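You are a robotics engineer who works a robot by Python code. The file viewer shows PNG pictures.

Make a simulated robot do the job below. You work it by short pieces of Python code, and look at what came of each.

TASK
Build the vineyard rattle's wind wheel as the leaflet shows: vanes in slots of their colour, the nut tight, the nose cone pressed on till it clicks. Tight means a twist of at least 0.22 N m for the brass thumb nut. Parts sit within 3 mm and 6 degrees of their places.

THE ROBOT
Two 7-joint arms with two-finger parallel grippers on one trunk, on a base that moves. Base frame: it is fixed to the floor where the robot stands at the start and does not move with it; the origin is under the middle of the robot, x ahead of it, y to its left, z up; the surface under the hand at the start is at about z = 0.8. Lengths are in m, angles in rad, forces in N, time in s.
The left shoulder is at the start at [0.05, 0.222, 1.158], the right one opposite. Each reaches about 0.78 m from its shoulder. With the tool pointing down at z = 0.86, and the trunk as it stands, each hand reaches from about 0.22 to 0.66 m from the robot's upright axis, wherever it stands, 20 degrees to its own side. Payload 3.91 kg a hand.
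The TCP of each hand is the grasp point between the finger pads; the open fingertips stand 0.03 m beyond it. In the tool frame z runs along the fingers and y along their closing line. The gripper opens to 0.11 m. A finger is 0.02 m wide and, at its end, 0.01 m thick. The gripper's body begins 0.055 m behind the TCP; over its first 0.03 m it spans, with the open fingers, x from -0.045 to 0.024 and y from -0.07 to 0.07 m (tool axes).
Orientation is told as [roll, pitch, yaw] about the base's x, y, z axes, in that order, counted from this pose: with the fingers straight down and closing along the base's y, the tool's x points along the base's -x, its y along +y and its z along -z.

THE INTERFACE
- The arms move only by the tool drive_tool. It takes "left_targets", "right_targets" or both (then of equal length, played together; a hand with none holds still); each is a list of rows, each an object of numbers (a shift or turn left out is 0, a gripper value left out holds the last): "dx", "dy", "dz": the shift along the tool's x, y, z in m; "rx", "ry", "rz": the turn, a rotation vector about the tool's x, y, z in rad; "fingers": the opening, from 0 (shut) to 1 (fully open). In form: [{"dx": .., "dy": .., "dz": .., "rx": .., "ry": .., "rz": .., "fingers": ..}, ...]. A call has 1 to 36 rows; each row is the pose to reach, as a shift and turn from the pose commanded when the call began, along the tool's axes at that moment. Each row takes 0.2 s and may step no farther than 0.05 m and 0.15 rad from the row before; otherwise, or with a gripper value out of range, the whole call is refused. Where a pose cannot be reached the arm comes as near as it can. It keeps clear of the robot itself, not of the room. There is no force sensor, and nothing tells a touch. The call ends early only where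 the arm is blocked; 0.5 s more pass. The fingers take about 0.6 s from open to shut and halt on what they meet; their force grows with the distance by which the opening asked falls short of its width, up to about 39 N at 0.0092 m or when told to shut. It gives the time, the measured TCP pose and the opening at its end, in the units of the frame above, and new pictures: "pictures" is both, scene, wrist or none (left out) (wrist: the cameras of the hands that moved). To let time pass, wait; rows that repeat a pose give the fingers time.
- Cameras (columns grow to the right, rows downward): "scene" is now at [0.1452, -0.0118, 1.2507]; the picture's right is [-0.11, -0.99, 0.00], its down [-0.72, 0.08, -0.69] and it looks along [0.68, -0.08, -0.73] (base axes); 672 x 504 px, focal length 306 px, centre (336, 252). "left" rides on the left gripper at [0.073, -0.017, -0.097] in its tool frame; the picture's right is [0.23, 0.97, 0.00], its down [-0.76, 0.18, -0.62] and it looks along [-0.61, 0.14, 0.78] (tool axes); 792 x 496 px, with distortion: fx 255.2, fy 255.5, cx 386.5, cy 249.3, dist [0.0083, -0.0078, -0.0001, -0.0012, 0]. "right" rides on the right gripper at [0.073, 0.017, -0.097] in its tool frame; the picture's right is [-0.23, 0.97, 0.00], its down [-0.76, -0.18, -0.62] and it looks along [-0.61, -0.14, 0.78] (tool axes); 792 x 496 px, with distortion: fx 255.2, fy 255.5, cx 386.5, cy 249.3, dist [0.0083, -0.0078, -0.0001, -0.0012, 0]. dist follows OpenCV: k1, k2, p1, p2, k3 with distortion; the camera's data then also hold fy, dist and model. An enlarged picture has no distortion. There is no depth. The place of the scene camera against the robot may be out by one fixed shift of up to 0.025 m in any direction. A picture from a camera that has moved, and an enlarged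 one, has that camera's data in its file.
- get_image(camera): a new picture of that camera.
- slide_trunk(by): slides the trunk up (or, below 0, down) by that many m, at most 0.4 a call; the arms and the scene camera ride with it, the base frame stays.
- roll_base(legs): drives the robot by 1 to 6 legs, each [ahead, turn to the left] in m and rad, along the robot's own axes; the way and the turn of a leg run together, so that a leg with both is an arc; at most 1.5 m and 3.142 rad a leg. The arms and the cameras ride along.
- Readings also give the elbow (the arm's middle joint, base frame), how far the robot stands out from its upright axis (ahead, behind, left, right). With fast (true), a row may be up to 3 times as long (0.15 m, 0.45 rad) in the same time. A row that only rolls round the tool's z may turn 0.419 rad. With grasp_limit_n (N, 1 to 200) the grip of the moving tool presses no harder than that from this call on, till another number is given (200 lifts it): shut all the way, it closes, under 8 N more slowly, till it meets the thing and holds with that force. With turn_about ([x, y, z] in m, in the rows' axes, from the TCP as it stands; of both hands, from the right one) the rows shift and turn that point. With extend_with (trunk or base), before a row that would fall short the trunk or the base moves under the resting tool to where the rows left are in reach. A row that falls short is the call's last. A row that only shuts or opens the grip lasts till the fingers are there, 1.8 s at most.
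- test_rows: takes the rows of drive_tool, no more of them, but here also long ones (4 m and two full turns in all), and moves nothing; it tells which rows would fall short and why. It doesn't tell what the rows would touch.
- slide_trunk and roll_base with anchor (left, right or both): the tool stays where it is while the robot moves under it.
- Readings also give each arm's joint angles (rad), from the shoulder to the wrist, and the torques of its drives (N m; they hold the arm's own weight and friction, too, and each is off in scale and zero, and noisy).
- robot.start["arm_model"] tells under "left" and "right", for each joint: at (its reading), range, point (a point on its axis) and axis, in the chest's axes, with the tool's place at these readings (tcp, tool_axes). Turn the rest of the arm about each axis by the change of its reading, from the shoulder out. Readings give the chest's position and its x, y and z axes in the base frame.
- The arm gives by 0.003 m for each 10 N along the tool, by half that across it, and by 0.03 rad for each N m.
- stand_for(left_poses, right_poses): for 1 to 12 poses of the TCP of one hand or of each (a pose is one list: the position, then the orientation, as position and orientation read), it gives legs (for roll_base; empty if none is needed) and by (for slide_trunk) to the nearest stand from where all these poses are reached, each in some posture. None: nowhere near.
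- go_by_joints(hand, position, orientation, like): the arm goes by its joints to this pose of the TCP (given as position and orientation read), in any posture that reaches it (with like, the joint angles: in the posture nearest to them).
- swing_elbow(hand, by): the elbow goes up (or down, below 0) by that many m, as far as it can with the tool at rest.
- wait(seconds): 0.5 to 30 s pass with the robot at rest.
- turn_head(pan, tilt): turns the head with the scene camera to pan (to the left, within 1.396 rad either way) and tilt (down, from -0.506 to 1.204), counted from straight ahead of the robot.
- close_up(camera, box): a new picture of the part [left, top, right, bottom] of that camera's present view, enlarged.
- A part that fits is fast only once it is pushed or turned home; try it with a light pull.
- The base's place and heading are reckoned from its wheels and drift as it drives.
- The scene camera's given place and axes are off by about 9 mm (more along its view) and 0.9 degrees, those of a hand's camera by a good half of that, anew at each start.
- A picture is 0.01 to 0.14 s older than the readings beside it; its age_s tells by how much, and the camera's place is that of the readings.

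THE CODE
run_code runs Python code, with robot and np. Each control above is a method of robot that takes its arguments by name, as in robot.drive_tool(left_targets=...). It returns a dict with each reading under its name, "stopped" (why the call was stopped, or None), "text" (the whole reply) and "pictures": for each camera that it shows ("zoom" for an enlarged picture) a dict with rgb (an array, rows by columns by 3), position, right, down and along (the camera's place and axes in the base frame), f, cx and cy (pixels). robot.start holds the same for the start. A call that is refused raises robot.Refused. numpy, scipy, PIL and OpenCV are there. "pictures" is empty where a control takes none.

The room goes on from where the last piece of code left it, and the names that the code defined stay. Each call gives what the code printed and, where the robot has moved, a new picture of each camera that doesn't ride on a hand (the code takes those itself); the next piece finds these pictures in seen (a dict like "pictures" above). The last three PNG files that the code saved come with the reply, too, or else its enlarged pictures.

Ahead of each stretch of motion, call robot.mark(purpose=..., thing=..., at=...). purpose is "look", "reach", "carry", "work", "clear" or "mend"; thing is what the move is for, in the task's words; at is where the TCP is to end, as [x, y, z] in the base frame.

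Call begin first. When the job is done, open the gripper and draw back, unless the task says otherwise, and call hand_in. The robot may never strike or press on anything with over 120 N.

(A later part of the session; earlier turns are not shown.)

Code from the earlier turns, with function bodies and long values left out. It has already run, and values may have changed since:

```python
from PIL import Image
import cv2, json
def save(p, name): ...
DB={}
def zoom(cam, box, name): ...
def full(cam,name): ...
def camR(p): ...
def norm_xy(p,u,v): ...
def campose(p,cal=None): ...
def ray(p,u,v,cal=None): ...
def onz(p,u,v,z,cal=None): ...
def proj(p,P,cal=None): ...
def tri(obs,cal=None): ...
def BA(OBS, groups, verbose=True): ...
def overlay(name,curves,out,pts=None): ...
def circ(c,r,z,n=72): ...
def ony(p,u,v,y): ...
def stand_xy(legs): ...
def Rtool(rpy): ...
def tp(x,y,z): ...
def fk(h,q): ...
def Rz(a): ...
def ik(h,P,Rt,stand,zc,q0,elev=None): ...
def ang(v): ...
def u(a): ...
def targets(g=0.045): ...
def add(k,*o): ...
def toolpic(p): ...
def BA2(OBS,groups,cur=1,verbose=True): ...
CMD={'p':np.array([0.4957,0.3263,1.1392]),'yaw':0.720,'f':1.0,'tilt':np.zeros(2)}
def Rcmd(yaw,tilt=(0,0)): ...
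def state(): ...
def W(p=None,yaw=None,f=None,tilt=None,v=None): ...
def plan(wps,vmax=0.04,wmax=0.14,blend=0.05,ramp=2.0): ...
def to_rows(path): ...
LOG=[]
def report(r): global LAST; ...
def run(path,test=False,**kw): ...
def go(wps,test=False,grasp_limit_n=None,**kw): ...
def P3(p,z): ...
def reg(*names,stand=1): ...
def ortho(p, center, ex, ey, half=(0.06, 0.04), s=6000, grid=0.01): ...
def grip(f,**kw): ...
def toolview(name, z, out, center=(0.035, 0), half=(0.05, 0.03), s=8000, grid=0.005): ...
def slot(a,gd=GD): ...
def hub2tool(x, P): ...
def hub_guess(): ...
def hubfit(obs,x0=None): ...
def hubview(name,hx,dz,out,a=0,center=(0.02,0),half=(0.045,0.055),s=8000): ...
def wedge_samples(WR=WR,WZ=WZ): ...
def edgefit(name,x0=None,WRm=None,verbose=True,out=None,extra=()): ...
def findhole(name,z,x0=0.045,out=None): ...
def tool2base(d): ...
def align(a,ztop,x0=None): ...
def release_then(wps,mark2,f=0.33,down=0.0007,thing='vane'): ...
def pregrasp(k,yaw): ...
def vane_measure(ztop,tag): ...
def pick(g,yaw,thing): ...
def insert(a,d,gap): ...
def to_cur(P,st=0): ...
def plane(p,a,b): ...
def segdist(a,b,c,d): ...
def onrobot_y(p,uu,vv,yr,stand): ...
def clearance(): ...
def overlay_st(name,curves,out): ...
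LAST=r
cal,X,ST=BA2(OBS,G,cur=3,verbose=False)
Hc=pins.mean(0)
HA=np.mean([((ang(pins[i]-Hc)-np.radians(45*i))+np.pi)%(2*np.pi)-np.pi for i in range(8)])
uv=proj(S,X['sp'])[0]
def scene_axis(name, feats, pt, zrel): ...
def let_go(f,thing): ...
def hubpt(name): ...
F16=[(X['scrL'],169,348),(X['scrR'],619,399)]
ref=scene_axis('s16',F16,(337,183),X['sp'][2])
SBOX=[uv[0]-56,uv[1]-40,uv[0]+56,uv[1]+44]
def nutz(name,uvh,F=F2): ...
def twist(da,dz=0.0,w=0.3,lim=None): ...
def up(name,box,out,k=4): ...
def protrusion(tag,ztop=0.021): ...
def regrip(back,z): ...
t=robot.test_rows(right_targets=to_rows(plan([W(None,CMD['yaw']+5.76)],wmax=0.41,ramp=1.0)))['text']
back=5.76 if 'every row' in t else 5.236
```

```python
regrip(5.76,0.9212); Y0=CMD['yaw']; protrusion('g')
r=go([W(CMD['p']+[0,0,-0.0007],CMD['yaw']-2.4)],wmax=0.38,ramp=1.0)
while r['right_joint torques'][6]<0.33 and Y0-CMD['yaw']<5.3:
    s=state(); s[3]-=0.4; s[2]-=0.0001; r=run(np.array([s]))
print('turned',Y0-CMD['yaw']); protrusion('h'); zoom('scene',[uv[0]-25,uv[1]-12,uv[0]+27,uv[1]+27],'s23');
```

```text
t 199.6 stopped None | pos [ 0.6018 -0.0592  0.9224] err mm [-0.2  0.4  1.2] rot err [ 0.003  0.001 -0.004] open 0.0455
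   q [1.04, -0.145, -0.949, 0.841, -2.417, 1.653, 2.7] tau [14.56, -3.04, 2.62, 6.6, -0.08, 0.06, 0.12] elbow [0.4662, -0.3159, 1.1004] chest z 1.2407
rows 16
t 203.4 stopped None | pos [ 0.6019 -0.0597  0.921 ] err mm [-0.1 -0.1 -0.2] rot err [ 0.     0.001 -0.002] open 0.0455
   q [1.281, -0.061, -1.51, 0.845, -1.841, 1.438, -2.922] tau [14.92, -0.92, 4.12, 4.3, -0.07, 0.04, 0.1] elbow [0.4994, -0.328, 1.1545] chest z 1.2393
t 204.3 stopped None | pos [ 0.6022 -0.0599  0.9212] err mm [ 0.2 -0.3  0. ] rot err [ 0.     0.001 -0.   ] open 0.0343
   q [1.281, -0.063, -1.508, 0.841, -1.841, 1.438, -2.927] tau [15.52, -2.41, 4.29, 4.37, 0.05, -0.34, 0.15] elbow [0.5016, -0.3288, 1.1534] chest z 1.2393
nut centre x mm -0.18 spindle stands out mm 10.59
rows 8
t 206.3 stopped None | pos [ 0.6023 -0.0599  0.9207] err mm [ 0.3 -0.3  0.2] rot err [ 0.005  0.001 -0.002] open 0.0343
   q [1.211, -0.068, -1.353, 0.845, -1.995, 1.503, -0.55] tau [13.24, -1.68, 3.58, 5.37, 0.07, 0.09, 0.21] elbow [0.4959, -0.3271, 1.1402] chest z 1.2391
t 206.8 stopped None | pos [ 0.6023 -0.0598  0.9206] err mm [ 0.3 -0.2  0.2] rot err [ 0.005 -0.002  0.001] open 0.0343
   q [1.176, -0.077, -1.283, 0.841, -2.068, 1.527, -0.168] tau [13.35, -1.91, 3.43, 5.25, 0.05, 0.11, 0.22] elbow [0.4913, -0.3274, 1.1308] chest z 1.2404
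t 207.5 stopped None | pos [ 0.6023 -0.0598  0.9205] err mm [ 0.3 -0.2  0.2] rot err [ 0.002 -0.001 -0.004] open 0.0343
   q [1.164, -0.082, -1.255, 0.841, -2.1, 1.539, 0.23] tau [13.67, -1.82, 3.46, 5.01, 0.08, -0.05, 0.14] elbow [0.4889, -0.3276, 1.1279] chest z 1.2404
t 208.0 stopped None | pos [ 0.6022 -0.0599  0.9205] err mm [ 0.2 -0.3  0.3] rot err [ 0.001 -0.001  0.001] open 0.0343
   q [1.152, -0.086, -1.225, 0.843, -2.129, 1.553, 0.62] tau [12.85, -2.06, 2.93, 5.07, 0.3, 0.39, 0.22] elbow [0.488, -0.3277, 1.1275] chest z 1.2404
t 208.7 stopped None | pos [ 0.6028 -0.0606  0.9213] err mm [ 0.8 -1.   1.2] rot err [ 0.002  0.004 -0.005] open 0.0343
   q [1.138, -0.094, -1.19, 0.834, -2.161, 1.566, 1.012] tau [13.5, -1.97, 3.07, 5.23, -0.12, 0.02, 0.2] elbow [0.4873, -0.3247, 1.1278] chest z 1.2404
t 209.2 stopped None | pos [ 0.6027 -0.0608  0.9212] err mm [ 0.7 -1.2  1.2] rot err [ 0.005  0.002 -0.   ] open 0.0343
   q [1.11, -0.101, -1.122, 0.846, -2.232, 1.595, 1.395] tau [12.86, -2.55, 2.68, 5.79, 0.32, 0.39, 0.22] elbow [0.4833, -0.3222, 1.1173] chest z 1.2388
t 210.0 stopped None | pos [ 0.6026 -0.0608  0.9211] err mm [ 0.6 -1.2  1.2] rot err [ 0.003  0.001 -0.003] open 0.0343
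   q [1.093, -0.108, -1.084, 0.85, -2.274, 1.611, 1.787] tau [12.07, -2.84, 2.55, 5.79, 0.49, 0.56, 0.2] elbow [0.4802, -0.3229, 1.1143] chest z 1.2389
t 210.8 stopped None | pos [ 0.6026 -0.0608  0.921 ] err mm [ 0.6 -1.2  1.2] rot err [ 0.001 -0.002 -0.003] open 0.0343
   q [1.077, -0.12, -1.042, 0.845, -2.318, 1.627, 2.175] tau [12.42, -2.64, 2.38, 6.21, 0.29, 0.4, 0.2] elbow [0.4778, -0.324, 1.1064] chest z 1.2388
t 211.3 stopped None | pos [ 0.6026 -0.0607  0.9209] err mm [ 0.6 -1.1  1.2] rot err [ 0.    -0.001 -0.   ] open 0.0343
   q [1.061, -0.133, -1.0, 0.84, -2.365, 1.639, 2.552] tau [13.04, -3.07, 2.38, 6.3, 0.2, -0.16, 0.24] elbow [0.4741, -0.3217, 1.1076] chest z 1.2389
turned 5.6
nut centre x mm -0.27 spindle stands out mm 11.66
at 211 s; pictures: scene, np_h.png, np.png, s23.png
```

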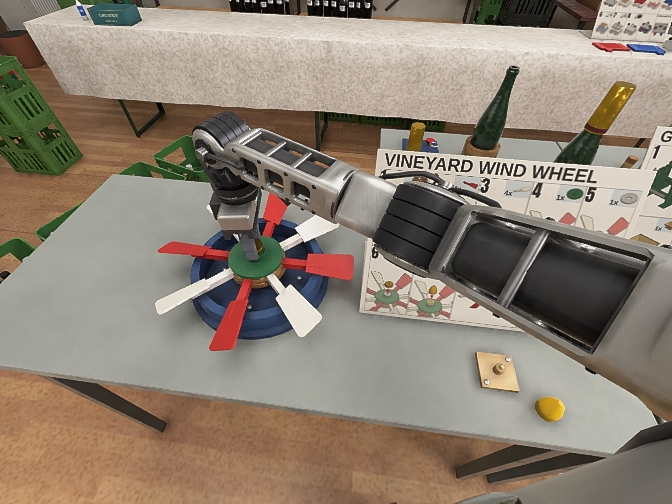

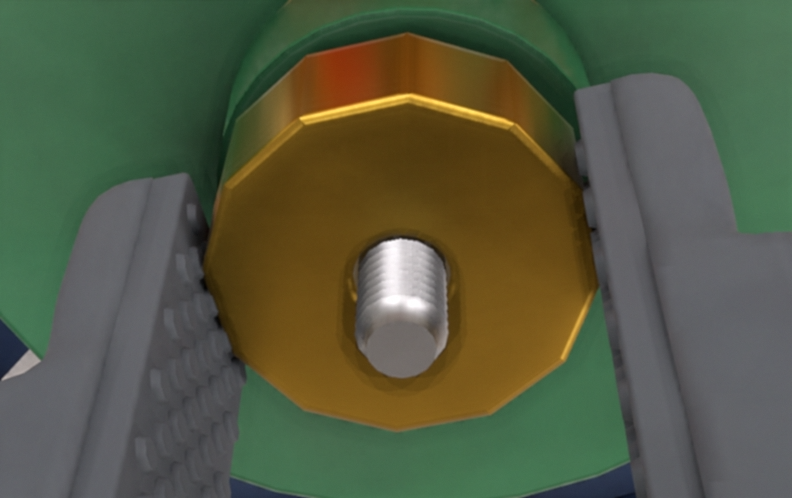

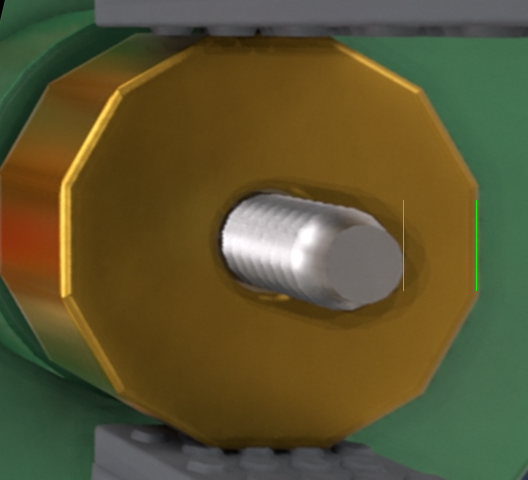

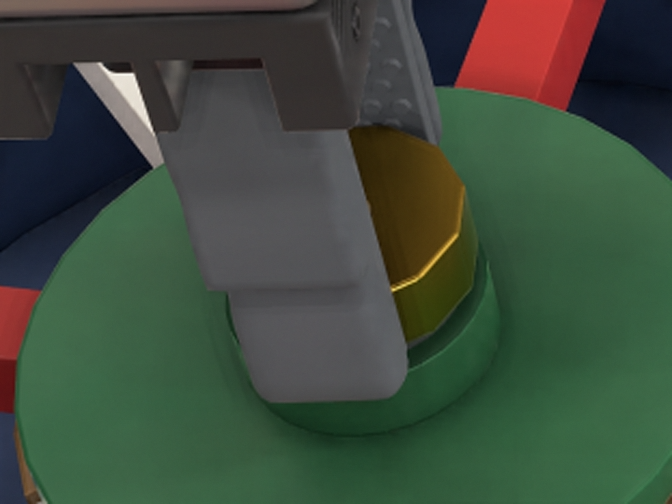

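```python
regrip(5.236,0.9200); Y0=CMD['yaw']; protrusion('i'); r=LAST
while r['right_joint torques'][6]<0.32 and Y0-CMD['yaw']<4.9:
    s=state(); s[3]-=0.4; s[2]-=0.00005; r=run(np.array([s]))
print('turned',Y0-CMD['yaw']); protrusion('j'); zoom('scene',[uv[0]-25,uv[1]-12,uv[0]+27,uv[1]+27],'s23');
```

```text
t 212.0 stopped None | pos [ 0.6015 -0.0613  0.9197] err mm [-0.5 -1.7 -0.3] rot err [ 0.    -0.001 -0.   ] open 0.0457
   q [1.059, -0.133, -1.0, 0.84, -2.365, 1.639, 2.553] tau [15.27, -2.72, 2.99, 6.66, -0.1, 0.08, 0.11] elbow [0.4741, -0.3217, 1.1076] chest z 1.2388
rows 14
t 215.4 stopped None | pos [ 0.6014 -0.0611  0.9195] err mm [-0.6 -1.5 -0.5] rot err [0.001 0.005 0.004] open 0.0457
   q [1.274, -0.061, -1.499, 0.838, -1.847, 1.438, -2.569] tau [15.73, -1.61, 4.26, 4.15, 0.08, 0.0, 0.12] elbow [0.5003, -0.3268, 1.1525] chest z 1.2383
t 216.3 stopped None | pos [ 0.6016 -0.0608  0.9201] err mm [-0.4 -1.2  0.1] rot err [0.    0.004 0.004] open 0.0345
   q [1.276, -0.061, -1.499, 0.84, -1.847, 1.44, -2.567] tau [14.63, -2.7, 4.24, 5.14, 0.4, -0.11, 0.19] elbow [0.5017, -0.327, 1.1517] chest z 1.2383
nut centre x mm -0.85 spindle stands out mm 11.45
t 216.9 stopped None | pos [ 0.6014 -0.0607  0.9201] err mm [-0.6 -1.1  0.1] rot err [0.002 0.001 0.003] open 0.0345
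   q [1.248, -0.065, -1.442, 0.841, -1.908, 1.464, -2.175] tau [14.43, -3.16, 4.18, 5.56, 0.46, -0.08, 0.27] elbow [0.4985, -0.3285, 1.1497] chest z 1.2392
t 217.6 stopped None | pos [ 0.6016 -0.0604  0.9201] err mm [-0.4 -0.8  0.2] rot err [ 0.     0.003 -0.004] open 0.0345
   q [1.241, -0.07, -1.424, 0.833, -1.927, 1.473, -1.773] tau [14.79, -3.25, 4.52, 5.41, 0.14, -0.48, 0.22] elbow [0.4977, -0.3253, 1.1464] chest z 1.2392
t 218.2 stopped None | pos [ 0.6028 -0.0599  0.9204] err mm [ 0.8 -0.3  0.5] rot err [-0.002  0.    -0.007] open 0.0345
   q [1.232, -0.073, -1.405, 0.831, -1.948, 1.482, -1.374] tau [15.26, -2.84, 4.67, 5.03, 0.05, -0.44, 0.18] elbow [0.4978, -0.3234, 1.1446] chest z 1.2392
t 218.9 stopped None | pos [ 0.6031 -0.0601  0.9203] err mm [ 1.1 -0.5  0.5] rot err [-0.     0.004 -0.005] open 0.0345
   q [1.222, -0.072, -1.382, 0.833, -1.969, 1.489, -0.983] tau [14.96, -2.31, 4.36, 5.34, 0.21, -0.19, 0.23] elbow [0.4935, -0.3257, 1.1425] chest z 1.2392
t 219.7 stopped None | pos [ 0.603  -0.0604  0.92  ] err mm [ 1.  -0.8  0.2] rot err [0.002 0.001 0.003] open 0.0345
   q [1.211, -0.07, -1.361, 0.84, -1.991, 1.497, -0.588] tau [15.37, -2.18, 4.28, 4.59, 0.1, 0.06, 0.16] elbow [0.4942, -0.3256, 1.1402] chest z 1.2392
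t 220.7 stopped None | pos [ 0.6027 -0.0608  0.9202] err mm [ 0.7 -1.2  0.5] rot err [-0.002  0.003  0.001] open 0.0345
   q [1.183, -0.079, -1.293, 0.836, -2.056, 1.527, -0.204] tau [16.48, -1.75, 4.22, 5.6, 0.02, -0.03, 0.24] elbow [0.4934, -0.3272, 1.1327] chest z 1.2391
t 221.3 stopped None | pos [ 0.6026 -0.061   0.9201] err mm [ 0.6 -1.4  0.4] rot err [ 0.002 -0.003  0.01 ] open 0.0345
   q [1.169, -0.079, -1.267, 0.846, -2.086, 1.538, 0.187] tau [15.45, -2.22, 4.22, 5.94, 0.3, 0.22, 0.5] elbow [0.4896, -0.3284, 1.1295] chest z 1.2391
turned 2.8
nut centre x mm -0.77 spindle stands out mm 11.88
at 221 s; pictures: scene, np_j.png, np.png, s23.png
```

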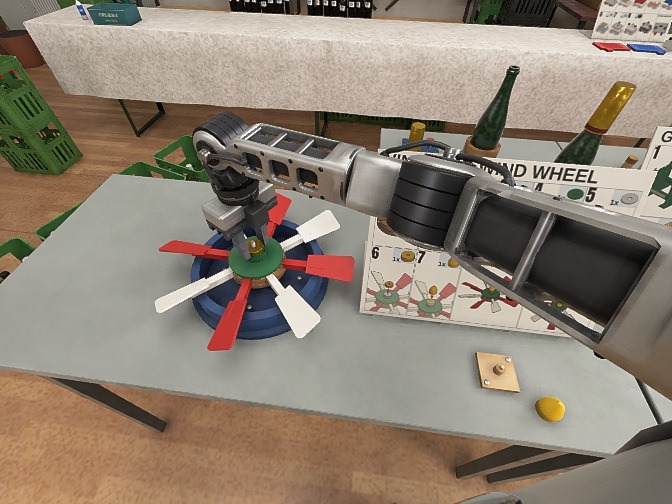

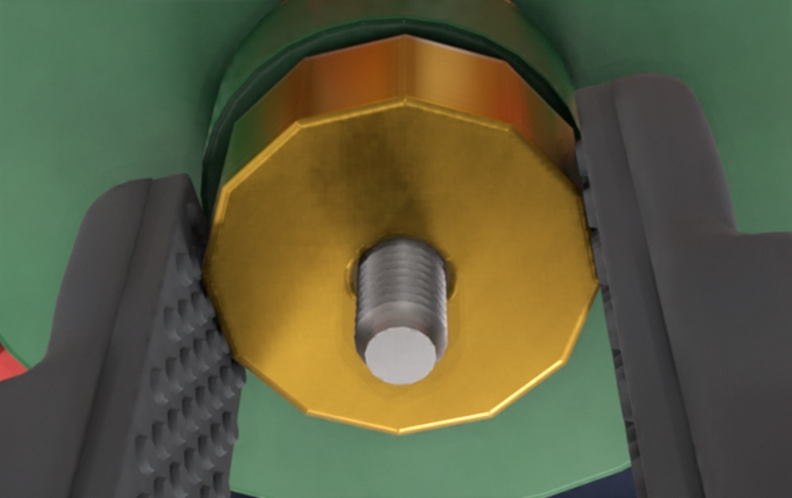

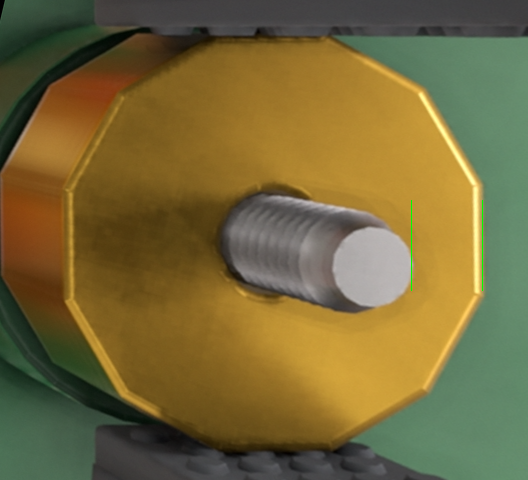

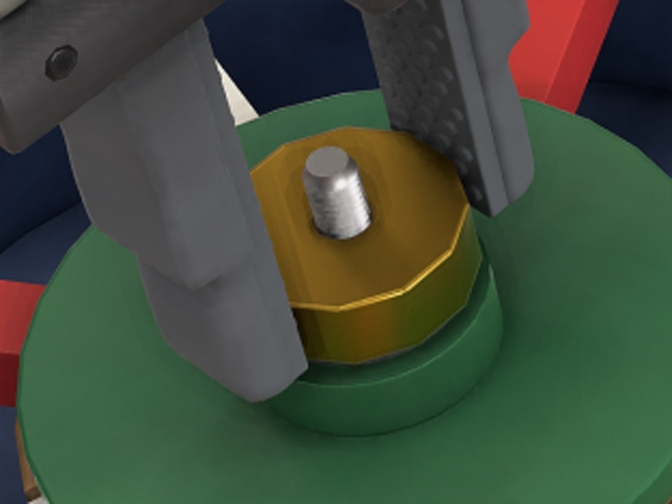

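```python
idle=[r['right_joint torques'][6] for s,r in LOG if s[4]>0.25]; print('idle',np.mean(idle).round(3),np.std(idle).round(3),len(idle))
T=[robot.wait(seconds=0.5)['right_joint torques'][6] for i in range(3)]; print(T,np.mean(T+[0.5])-np.mean(idle))
zoom('scene',[150,185,365,355],'s24'); full('right','R24')
a=DB['S13']['rgb']; b=full('scene','S24')['rgb']
Image.fromarray(np.hstack([up('S13',(150,185,365,355),'t.png',2),up('S24',(150,185,365,355),'t.png',2)])).save('o1.png')
save(DB['s24'],'s24.png'); save(DB['R24'],'R24.png')
```

```text
idle 0.162 0.042 43
[0.4, 0.38, 0.35] 0.24587209302325577
at 223 s; pictures: scene, o1.png, s24.png, R24.png
```

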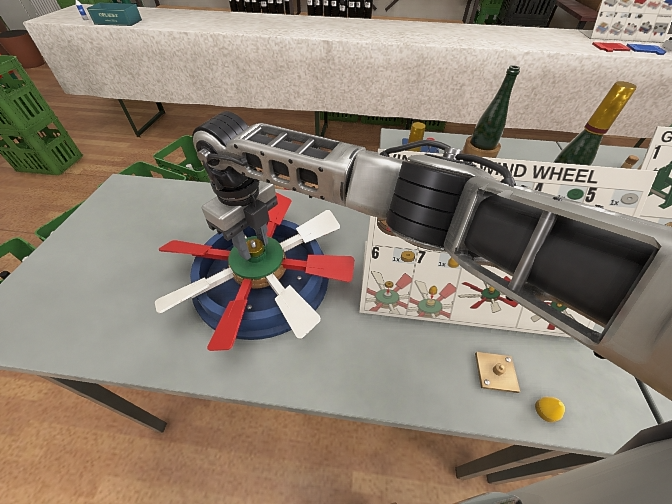

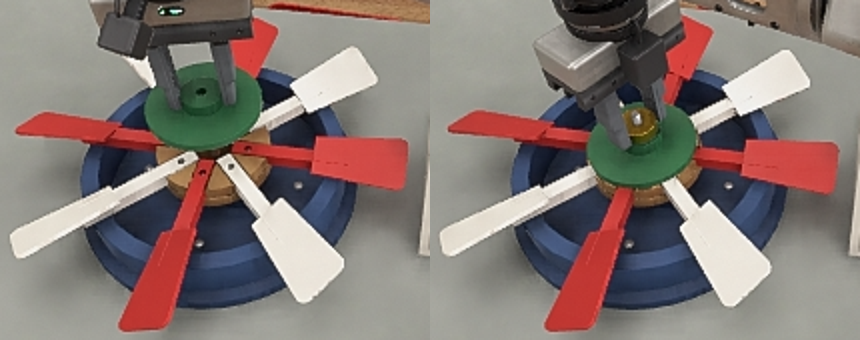

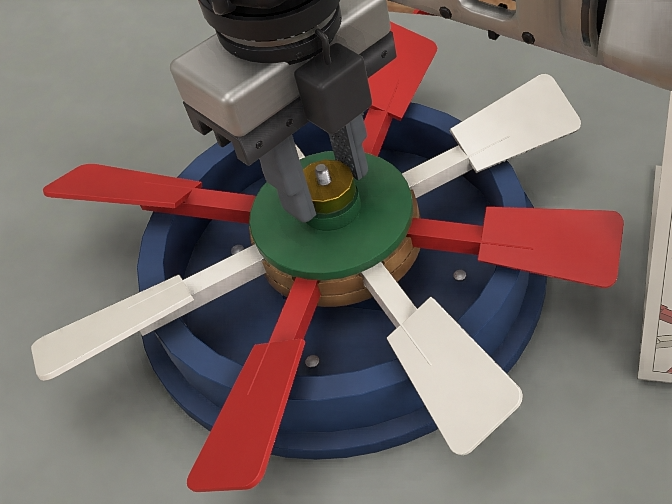

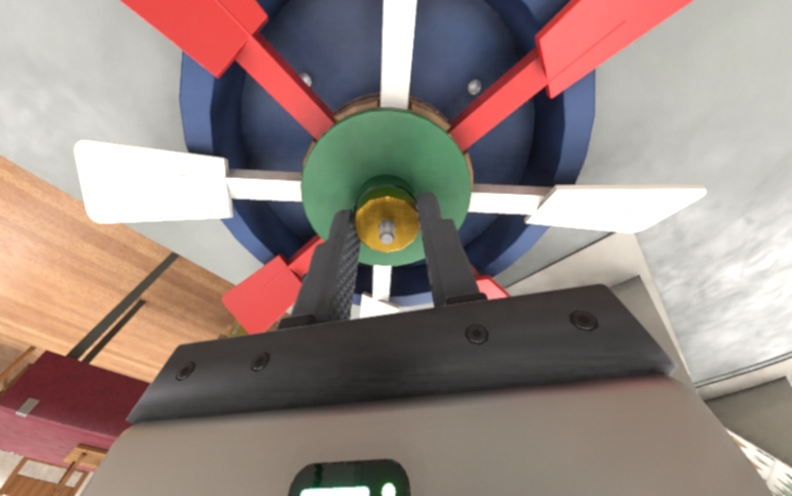

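```python
def scene_ortho(name,F,out,z=0.8638,half=(0.135,0.135),s=3500):
    p=dict(DB[name]); e=np.mean([np.array([a,b])-proj(p,P)[0] for P,a,b in F],axis=0); print('pix shift',e,[ (np.array([a,b])-proj(p,P)[0]).round(1) for P,a,b in F]); p['cx']=p['cx']+e[0]; p['cy']=p['cy']+e[1]
    im,raw=ortho(p,P3(Hc,z),u(HA),u(HA+np.pi/2),half,s,0); w=raw.shape[1]/2;h=raw.shape[0]/2
    for a in range(0,360,45):
        for sg in (-1,1):
            A=Rz(np.radians(a)); P=[A@np.array([r_,sg*0.007,0]) for r_ in (0.056,0.1)]
            cv2.line(raw,*[(int(round((w+q[0]*s)*16)),int(round((h-q[1]*s)*16))) for q in P],(0,255,0),1,cv2.LINE_AA,4)
    Image.fromarray(raw).save(out)
z=zoom('right',[215,0,565,230],'r24')
scene_ortho('s24',[(X['scrR'],459.5,274.5)],'o1.png')
scene_ortho('s16',F16,'o2.png')
save(z,'r24.png')
```

```text
pix shift [1.0624 0.1541] [array([1.1, 0.2])]
pix shift [1.9157 0.6926] [array([1.5, 0.6]), array([2.3, 0.8])]
at 223 s; pictures: o1.png, o2.png, r24.png
```

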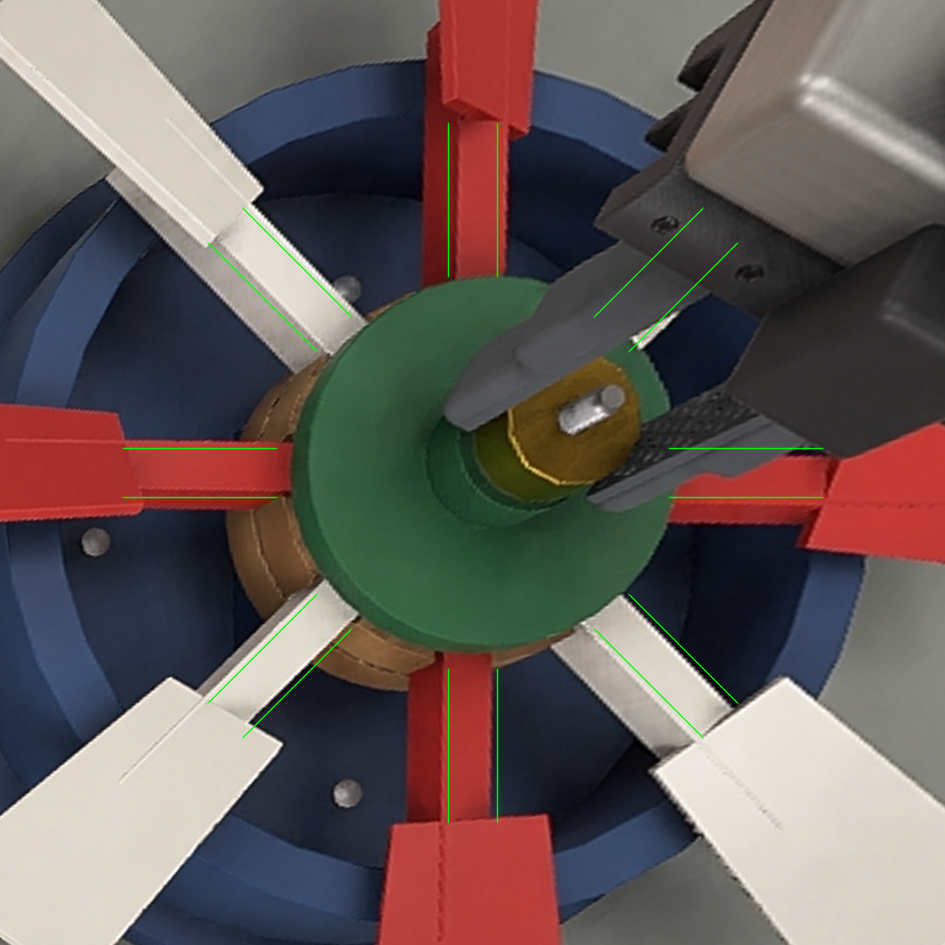

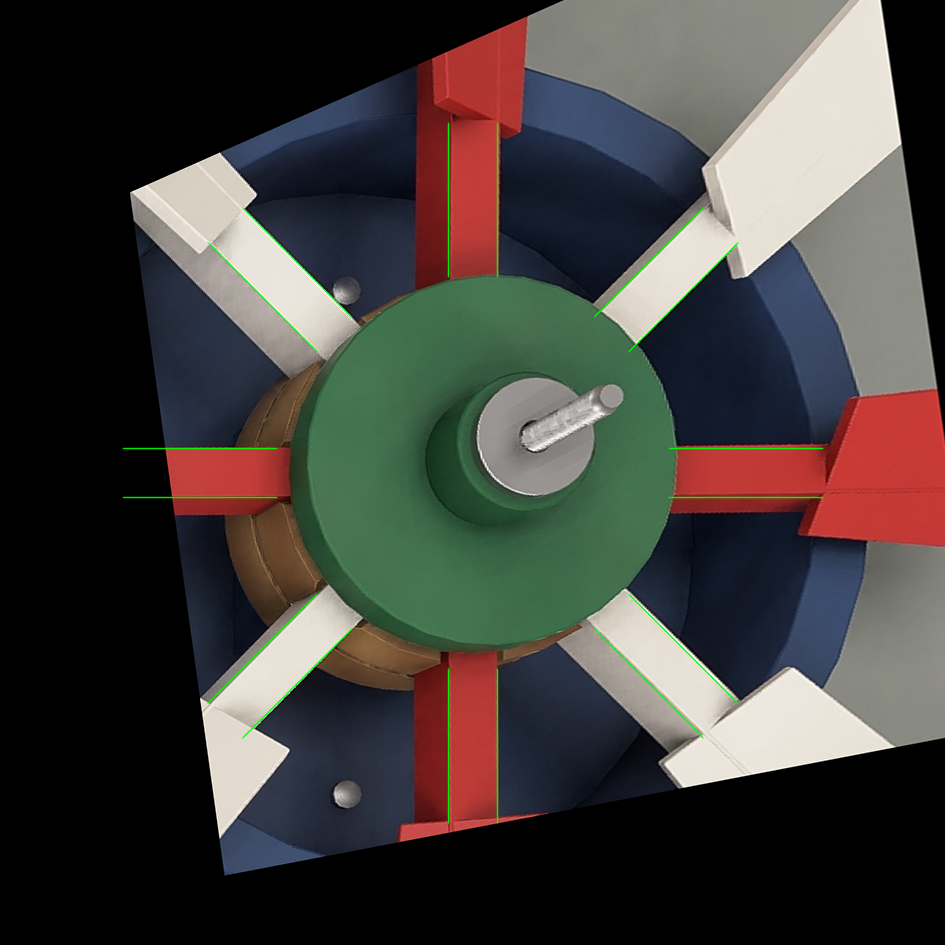

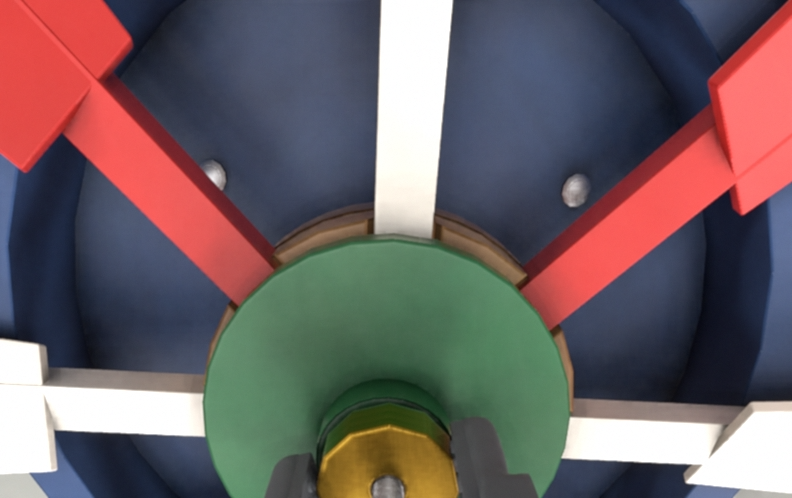

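```python
robot.mark(purpose='work',thing='brass thumb nut',at=list(CMD['p']))
for i in range(4):
    s=state(); s[3]-=0.05; r=run(np.array([s]),grasp_limit_n=22)
    if r['right_joint torques'][6]>0.52: break
T=[robot.wait(seconds=0.5)['right_joint torques'][6] for i in range(2)]; print(T,'twist',np.mean(T)-np.mean(idle))
protrusion('k'); zoom('scene',[150,185,365,355],'s25');
```

```text
t 223.5 stopped None | pos [ 0.6027 -0.0609  0.9202] err mm [ 0.7 -1.3  0.5] rot err [0.001 0.004 0.014] open 0.0343
   q [1.169, -0.084, -1.264, 0.834, -2.087, 1.541, 0.227] tau [16.21, -1.96, 4.6, 5.49, 0.15, -0.04, 0.54] elbow [0.4921, -0.3255, 1.1281] chest z 1.2391
[0.45, 0.44] twist 0.28337209302325583
nut centre x mm -0.68 spindle stands out mm 11.98
at 225 s; pictures: scene, np_k.png, np.png, s25.png
```

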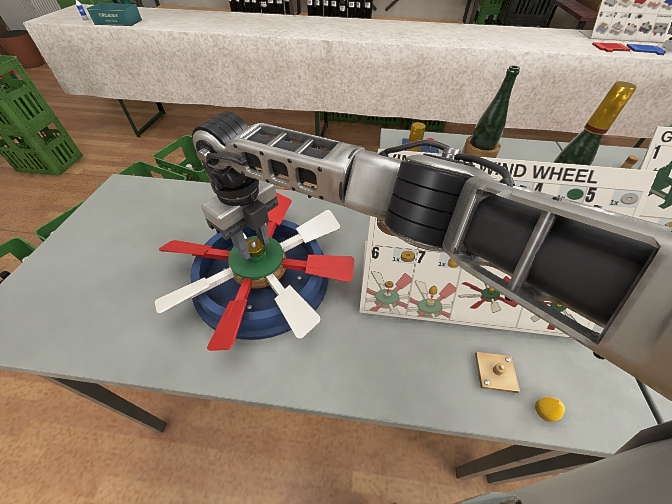

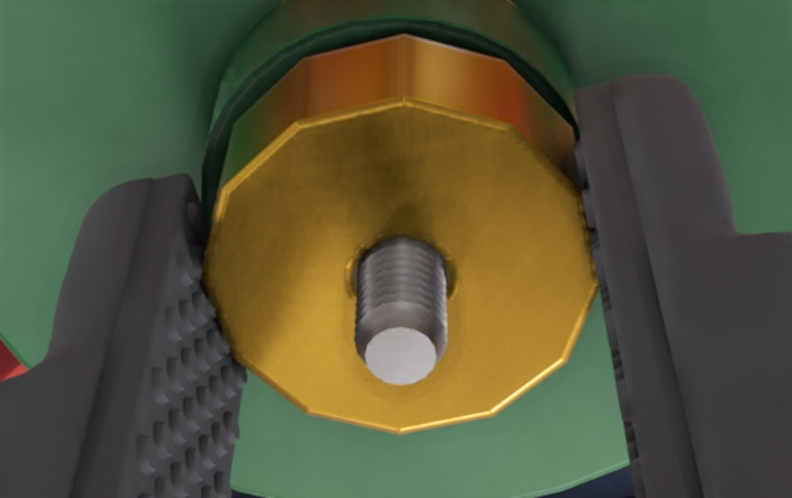

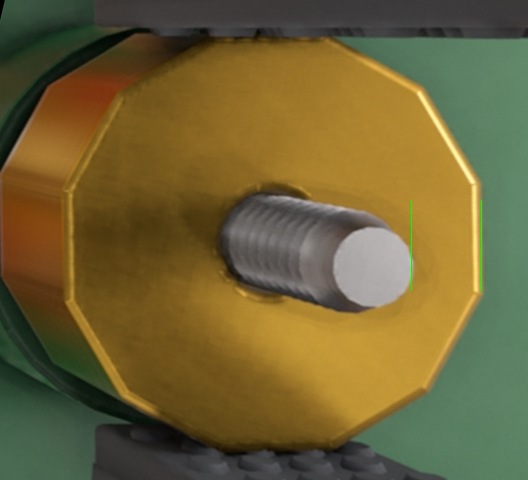

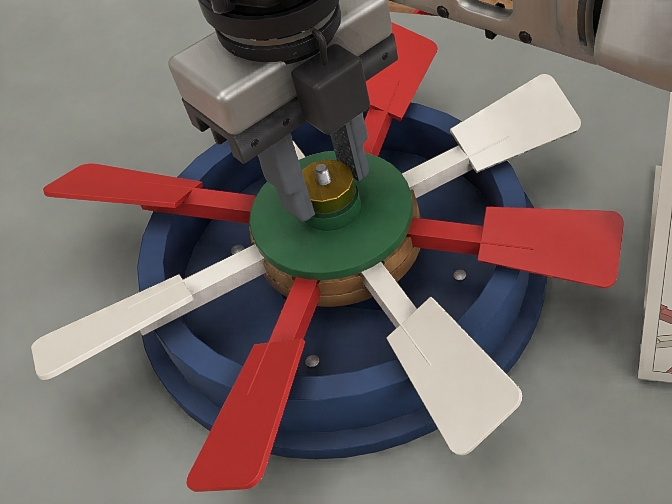

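```python
s=state(); s[3]-=0.07; r=run(np.array([s]))
T=[robot.wait(seconds=0.5)['right_joint torques'][6] for i in range(2)]; print(T,'twist',np.mean(T)-np.mean(idle))
protrusion('l'); zoom('scene',[150,185,365,355],'s25');
```

```text
t 225.1 stopped None | pos [ 0.6026 -0.0609  0.9201] err mm [ 0.6 -1.3  0.4] rot err [0.002 0.002 0.016] open 0.0343
   q [1.168, -0.084, -1.258, 0.838, -2.093, 1.543, 0.297] tau [15.17, -2.23, 4.06, 6.5, 0.39, 0.32, 0.57] elbow [0.4923, -0.3231, 1.1267] chest z 1.2391
[0.55, 0.52] twist 0.3733720930232558
nut centre x mm -0.68 spindle stands out mm 11.98
at 226 s; pictures: scene, np_l.png, np.png, s25.png
```

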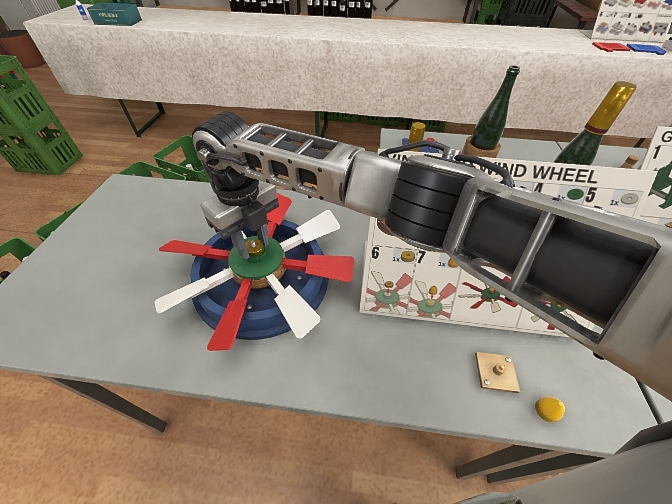

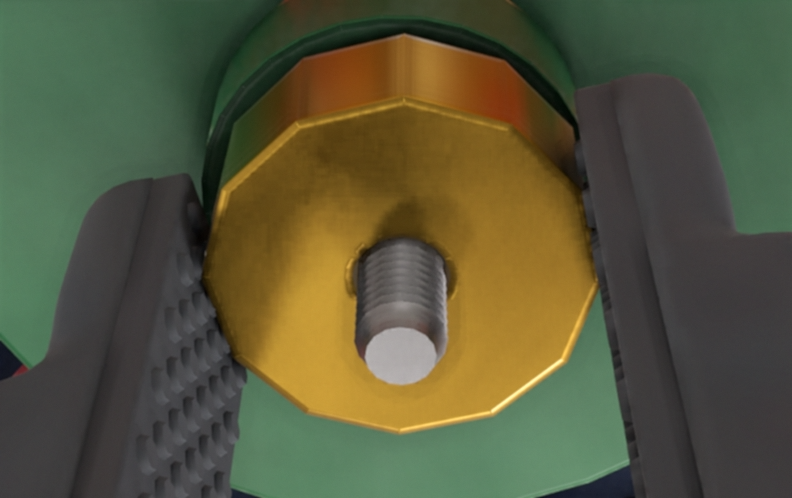

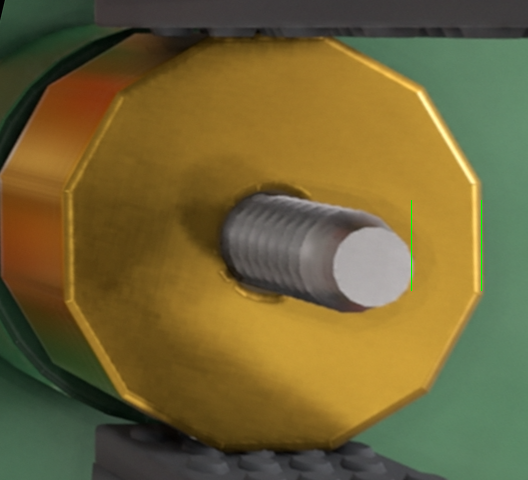

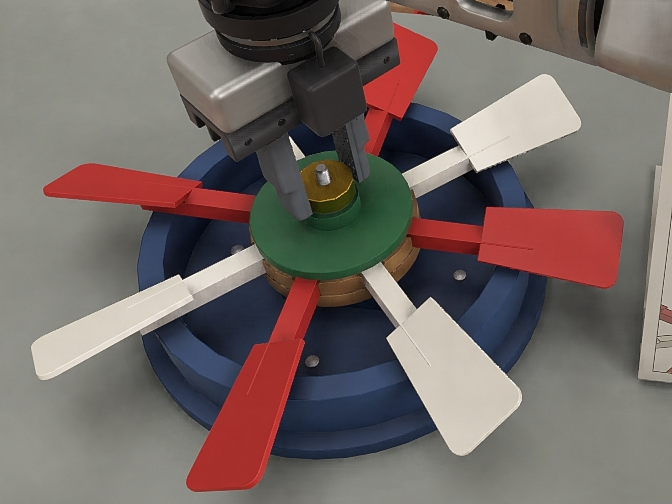

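```python
g=X['cone']+[0.0005,0.0005,0]; yaw=np.radians(-25)
print(np.degrees(CMD['yaw']))
wps=[W(P3(CMD['p'],0.97),v=0.03),W([0.49,-0.23,0.965],np.radians(-70),0.5),W([0.45,-0.45,0.925],np.radians(-38)),W(P3(g,0.905),yaw),W(P3(g,0.875),v=0.025)]
t=robot.test_rows(right_targets=to_rows(plan(wps,blend=0.035)))['text']; print(t)
assert 'every row' in t
let_go(0.45,'brass thumb nut')
robot.mark(purpose='reach',thing='nose cone',at=list(P3(g,0.832)))
go(wps,blend=0.035,grasp_limit_n=200)
z=zoom('right',[300,130,480,260],'pc'); zoom('scene',[uv[0]-56,uv[1]-30,uv[0]+56,uv[1]+54],'s26')
toolview('pc',0.875-0.8105,'o1.png',center=(0.0,0),half=(0.035,0.03));
```

```text
-127.42581363709502
every row is in reach
t 227.4 stopped None | pos [ 0.6011 -0.0607  0.9199] err mm [-0.9 -1.1  0.2] rot err [-0.     0.003  0.001] open 0.0492
   q [1.166, -0.082, -1.258, 0.841, -2.094, 1.543, 0.312] tau [14.55, -1.22, 3.66, 5.64, -0.11, -0.07, 0.2] elbow [0.4888, -0.3239, 1.1274] chest z 1.2391
rows 21
t 232.1 stopped None | pos [ 0.4073 -0.5783  0.875 ] err mm [-1.6 -1.4  0. ] rot err [ 0.004  0.001 -0.002] open 0.0554
   q [0.623, 1.824, -1.627, 2.358, -2.246, 0.761, -1.517] tau [2.64, 7.64, 2.59, 4.43, 0.03, 0.11, 0.07] elbow [0.3236, -0.7493, 1.2813] chest z 1.2383
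at 232 s; pictures: scene, pc.png, s26.png, o1.png
```

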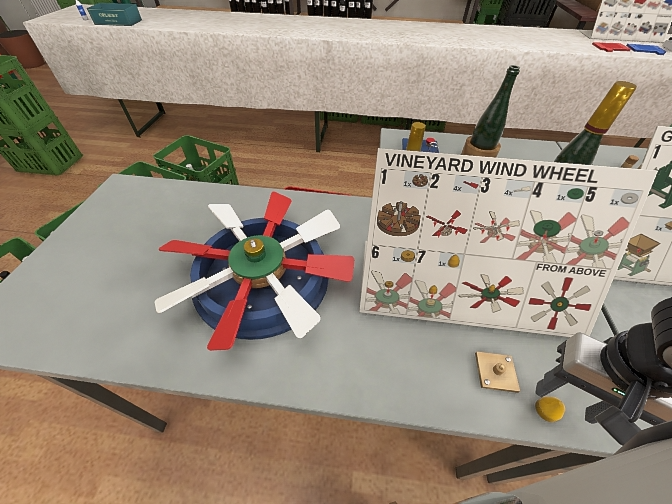

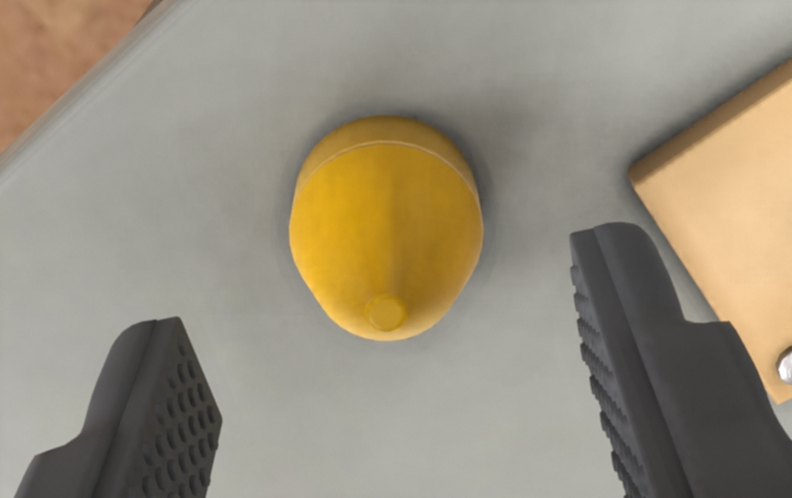

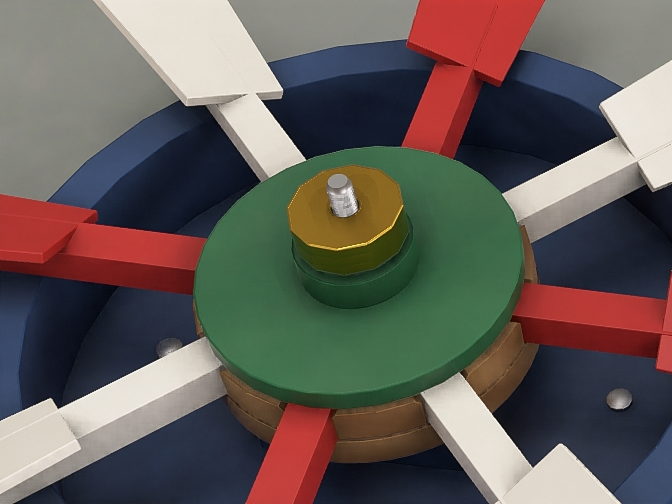

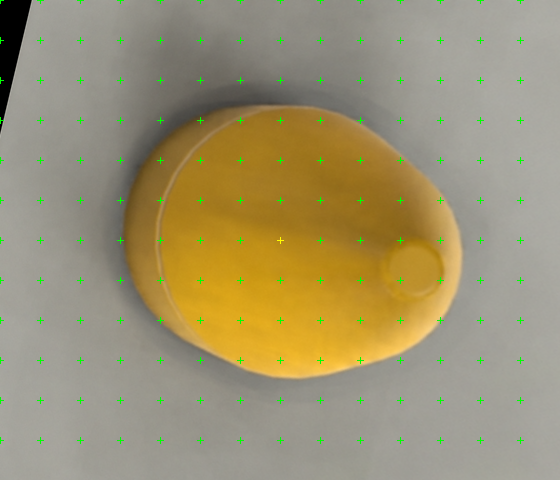

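```python
print('tip',onz(toolpic(DB['pc']),386,314,0.0375))
g=CMD['p']+tool2base([-0.0015,0.0003,0])
robot.mark(purpose='reach',thing='nose cone',at=list(P3(g,0.832)))
go([W(P3(g,0.832),f=0.42)],vmax=0.014); r=grip(0.0)
z=zoom('right',[300,165,480,295],'gc')
toolview('gc',0.0213,'o1.png',center=(0.0,0),half=(0.035,0.03));
```

```text
tip [-0.0014 -0.      0.0375]
rows 6
t 233.9 stopped None | pos [ 0.4114 -0.5774  0.8329] err mm [ 1.  -0.2  0.9] rot err [ 0.001  0.003 -0.001] open 0.0464
   q [0.59, 1.684, -1.679, 2.236, -2.36, 0.721, -1.422] tau [2.16, 8.95, 1.77, 5.27, -0.12, 0.0, 0.2] elbow [0.3451, -0.746, 1.2457] chest z 1.2383
t 234.8 stopped None | pos [ 0.4111 -0.5775  0.8329] err mm [ 0.7 -0.3  0.9] rot err [-0.001  0.004 -0.001] open 0.0326
   q [0.59, 1.684, -1.679, 2.236, -2.36, 0.723, -1.422] tau [2.52, 8.39, 2.25, 5.38, -0.05, 0.06, 0.16] elbow [0.3451, -0.746, 1.2457] chest z 1.2383
at 235 s; pictures: scene, gc.png, o1.png
```

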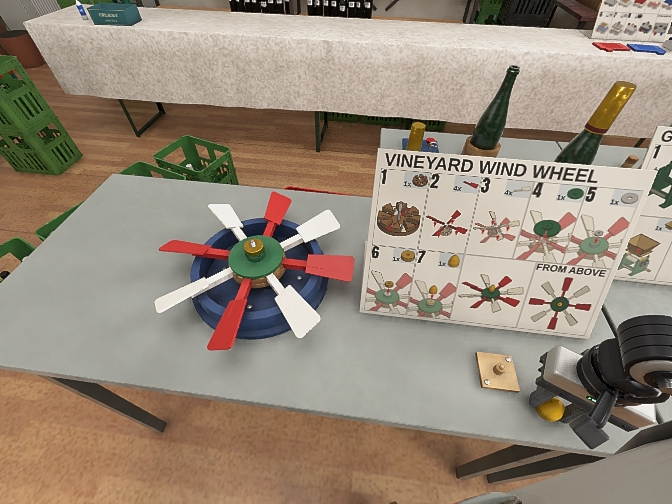

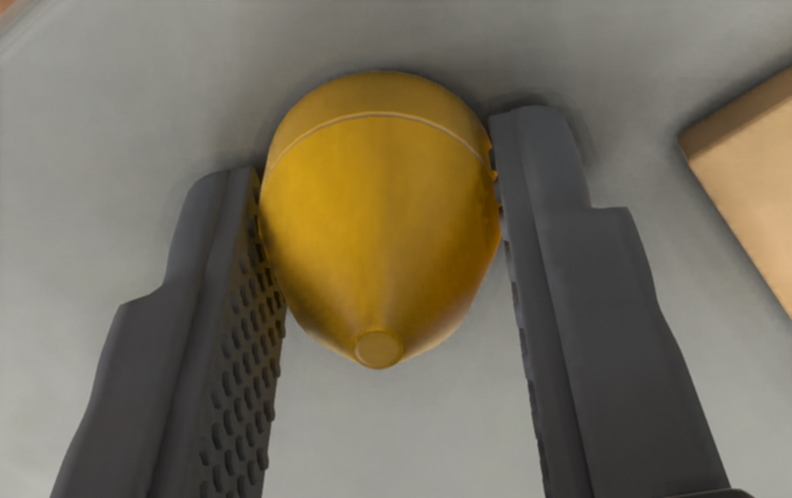

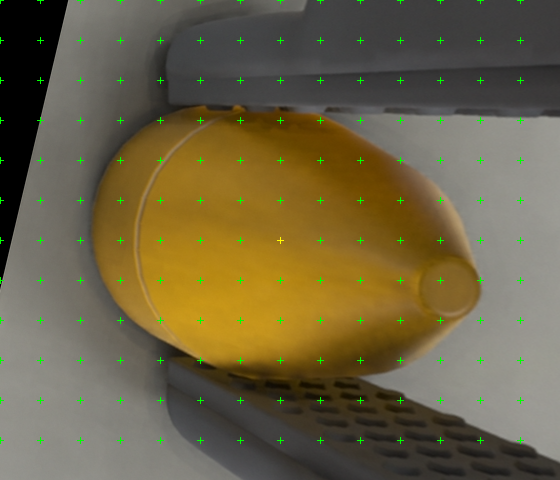

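```python
print('tip',onz(toolpic(DB['gc']),378,349,-0.005))
tgt=np.array([0.6024,-0.0594,0])-Rcmd(0.262)@np.array([0.0006,0,0])
wps=[W(P3(CMD['p']+[0.005,0,0],0.895),v=0.025),W([0.455,-0.45,0.925],np.radians(-12)),W([0.49,-0.23,0.97],np.radians(5)),W(P3(tgt,0.98),0.262),W(P3(tgt,0.9495),v=0.015)]
t=robot.test_rows(right_targets=to_rows(plan(wps,blend=0.03)))['text']; print(t)
assert 'every row' in t
robot.mark(purpose='carry',thing='nose cone',at=list(P3(tgt,0.932)))
go(wps,blend=0.03)
z=zoom('right',[270,100,500,290],'hc'); zoom('scene',SBOX,'s27')
toolview('hc',CMD['p'][2]-0.898,'o1.png',center=(0.01,0),half=(0.04,0.03));
```

```text
tip [ 0.0005 -0.0005 -0.005 ]
every row is in reach
rows 21
t 239.3 stopped None | pos [ 0.6014 -0.0601  0.951 ] err mm [-1.6 -0.9  1.5] rot err [-0.001 -0.     0.   ] open 0.0326
   q [1.281, -0.045, -1.391, 0.897, -1.913, 1.536, -2.117] tau [15.07, -0.41, 4.09, 4.86, -0.1, -0.01, 0.21] elbow [0.5033, -0.3299, 1.1581] chest z 1.2384
at 239 s; pictures: scene, hc.png, s27.png, o1.png
```

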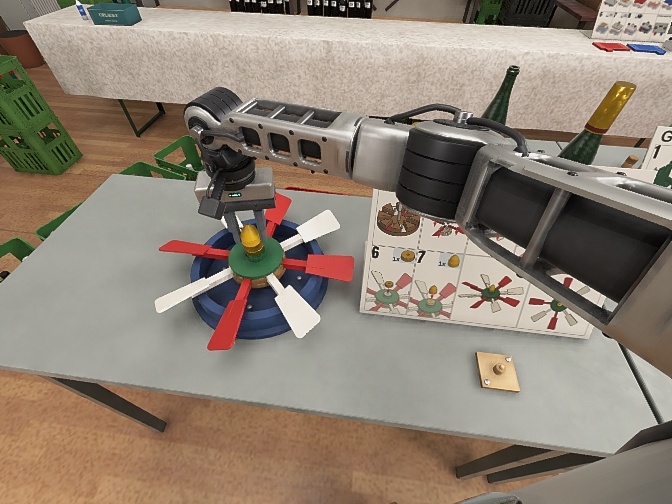

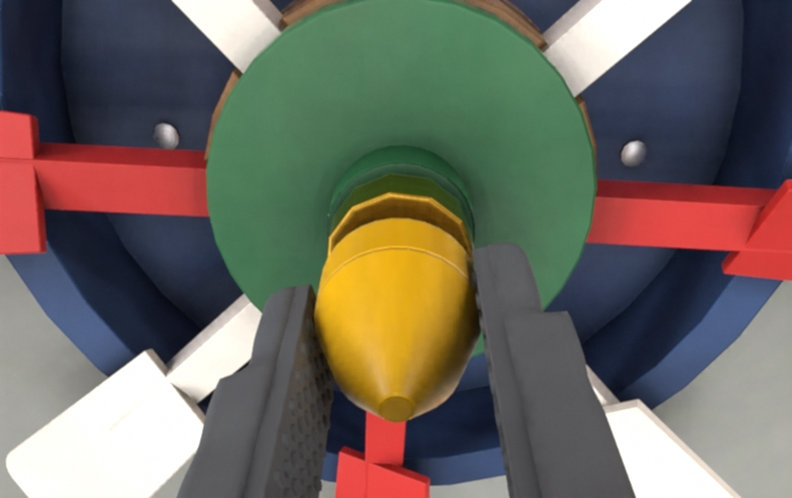

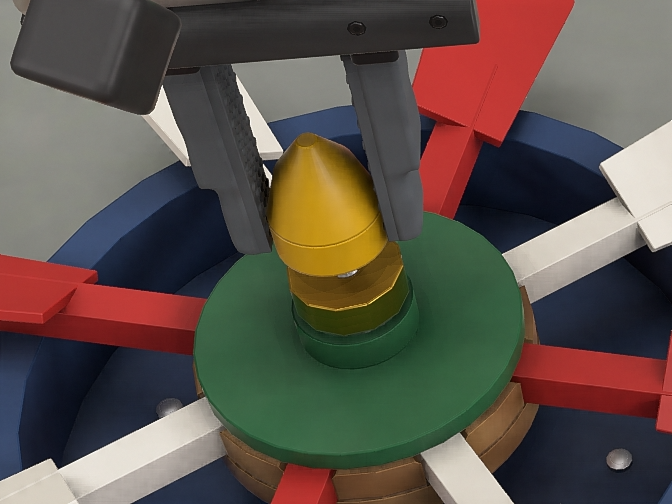

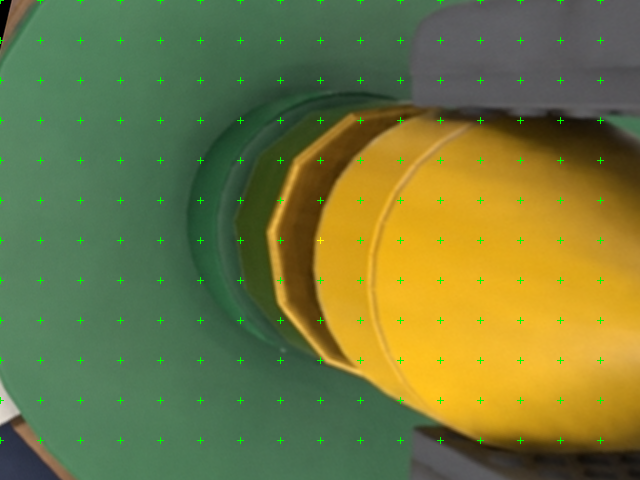

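```python
hx=hubfit([('hc','s270',165,137),('hc','s90',633,153)])
print('tip',onz(toolpic(DB['hc']),395.5,408.5,-0.005))
F3=[(X['scrL'],169,409),(X['scrR'],619,459.5)]
ref2=scene_axis('s26',[(X['scrL'],169,348),(X['scrR'],619,398.5)],(337,181),X['sp'][2]); print('spindle now vs before',((ref2-ref)*1000).round(1))
for zz in (0.9545,0.9555,0.9565): print('cone off spindle',zz,((scene_axis('s27',F3,(306,140),zz)-ref2)*1000).round(1))
```

```text
hub in tool [-0.0011 -0.0007  0.0884 -0.2674] guess [ 0.0006 -0.0012  0.0892 -0.2708] res [-0.  0.  0.  0.]
tip [ 0.0007 -0.0006 -0.005 ]
spindle now vs before [ 0.6  0.2 -0. ]
cone off spindle 0.9545 [-1.3 -0.2 44.7]
cone off spindle 0.9555 [-2.3 -0.7 45.7]
cone off spindle 0.9565 [-3.3 -1.2 46.7]
at 239 s; pictures: none, as the robot has not moved
```

```python
p0=CMD['p']+[0.0018,0.0004,0]
r=go([W(p0-[0,0,0.002],v=0.003),W(P3(p0,0.939),v=0.003)],blend=0.002)
robot.mark(purpose='work',thing='nose cone',at=list(P3(p0,0.932)))
if r['right_joint torques'][0]>13.3: r=go([W(P3(p0,0.932))],vmax=0.003,ramp=1.0)
z=zoom('right',[270,100,500,290],'hc2'); zoom('scene',SBOX,'s28');
```

```text
rows 6
t 240.7 stopped None | pos [ 0.6047 -0.0588  0.9398] err mm [-0.1  0.   0.8] rot err [-0.001 -0.     0.   ] open 0.0326
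   q [1.269, -0.061, -1.4, 0.855, -1.918, 1.513, -2.136] tau [14.9, -0.93, 4.07, 5.05, -0.05, -0.08, 0.13] elbow [0.4998, -0.3287, 1.1528] chest z 1.2384
rows 4
t 241.6 stopped None | pos [ 0.6044 -0.0595  0.9348] err mm [-0.4 -0.7  2.8] rot err [-0.002  0.001  0.   ] open 0.0326
   q [1.262, -0.07, -1.405, 0.836, -1.922, 1.504, -2.145] tau [13.98, -2.6, 3.57, 4.7, 0.06, -0.71, 0.13] elbow [0.4981, -0.3275, 1.1522] chest z 1.2385
at 242 s; pictures: scene, hc2.png, s28.png
```

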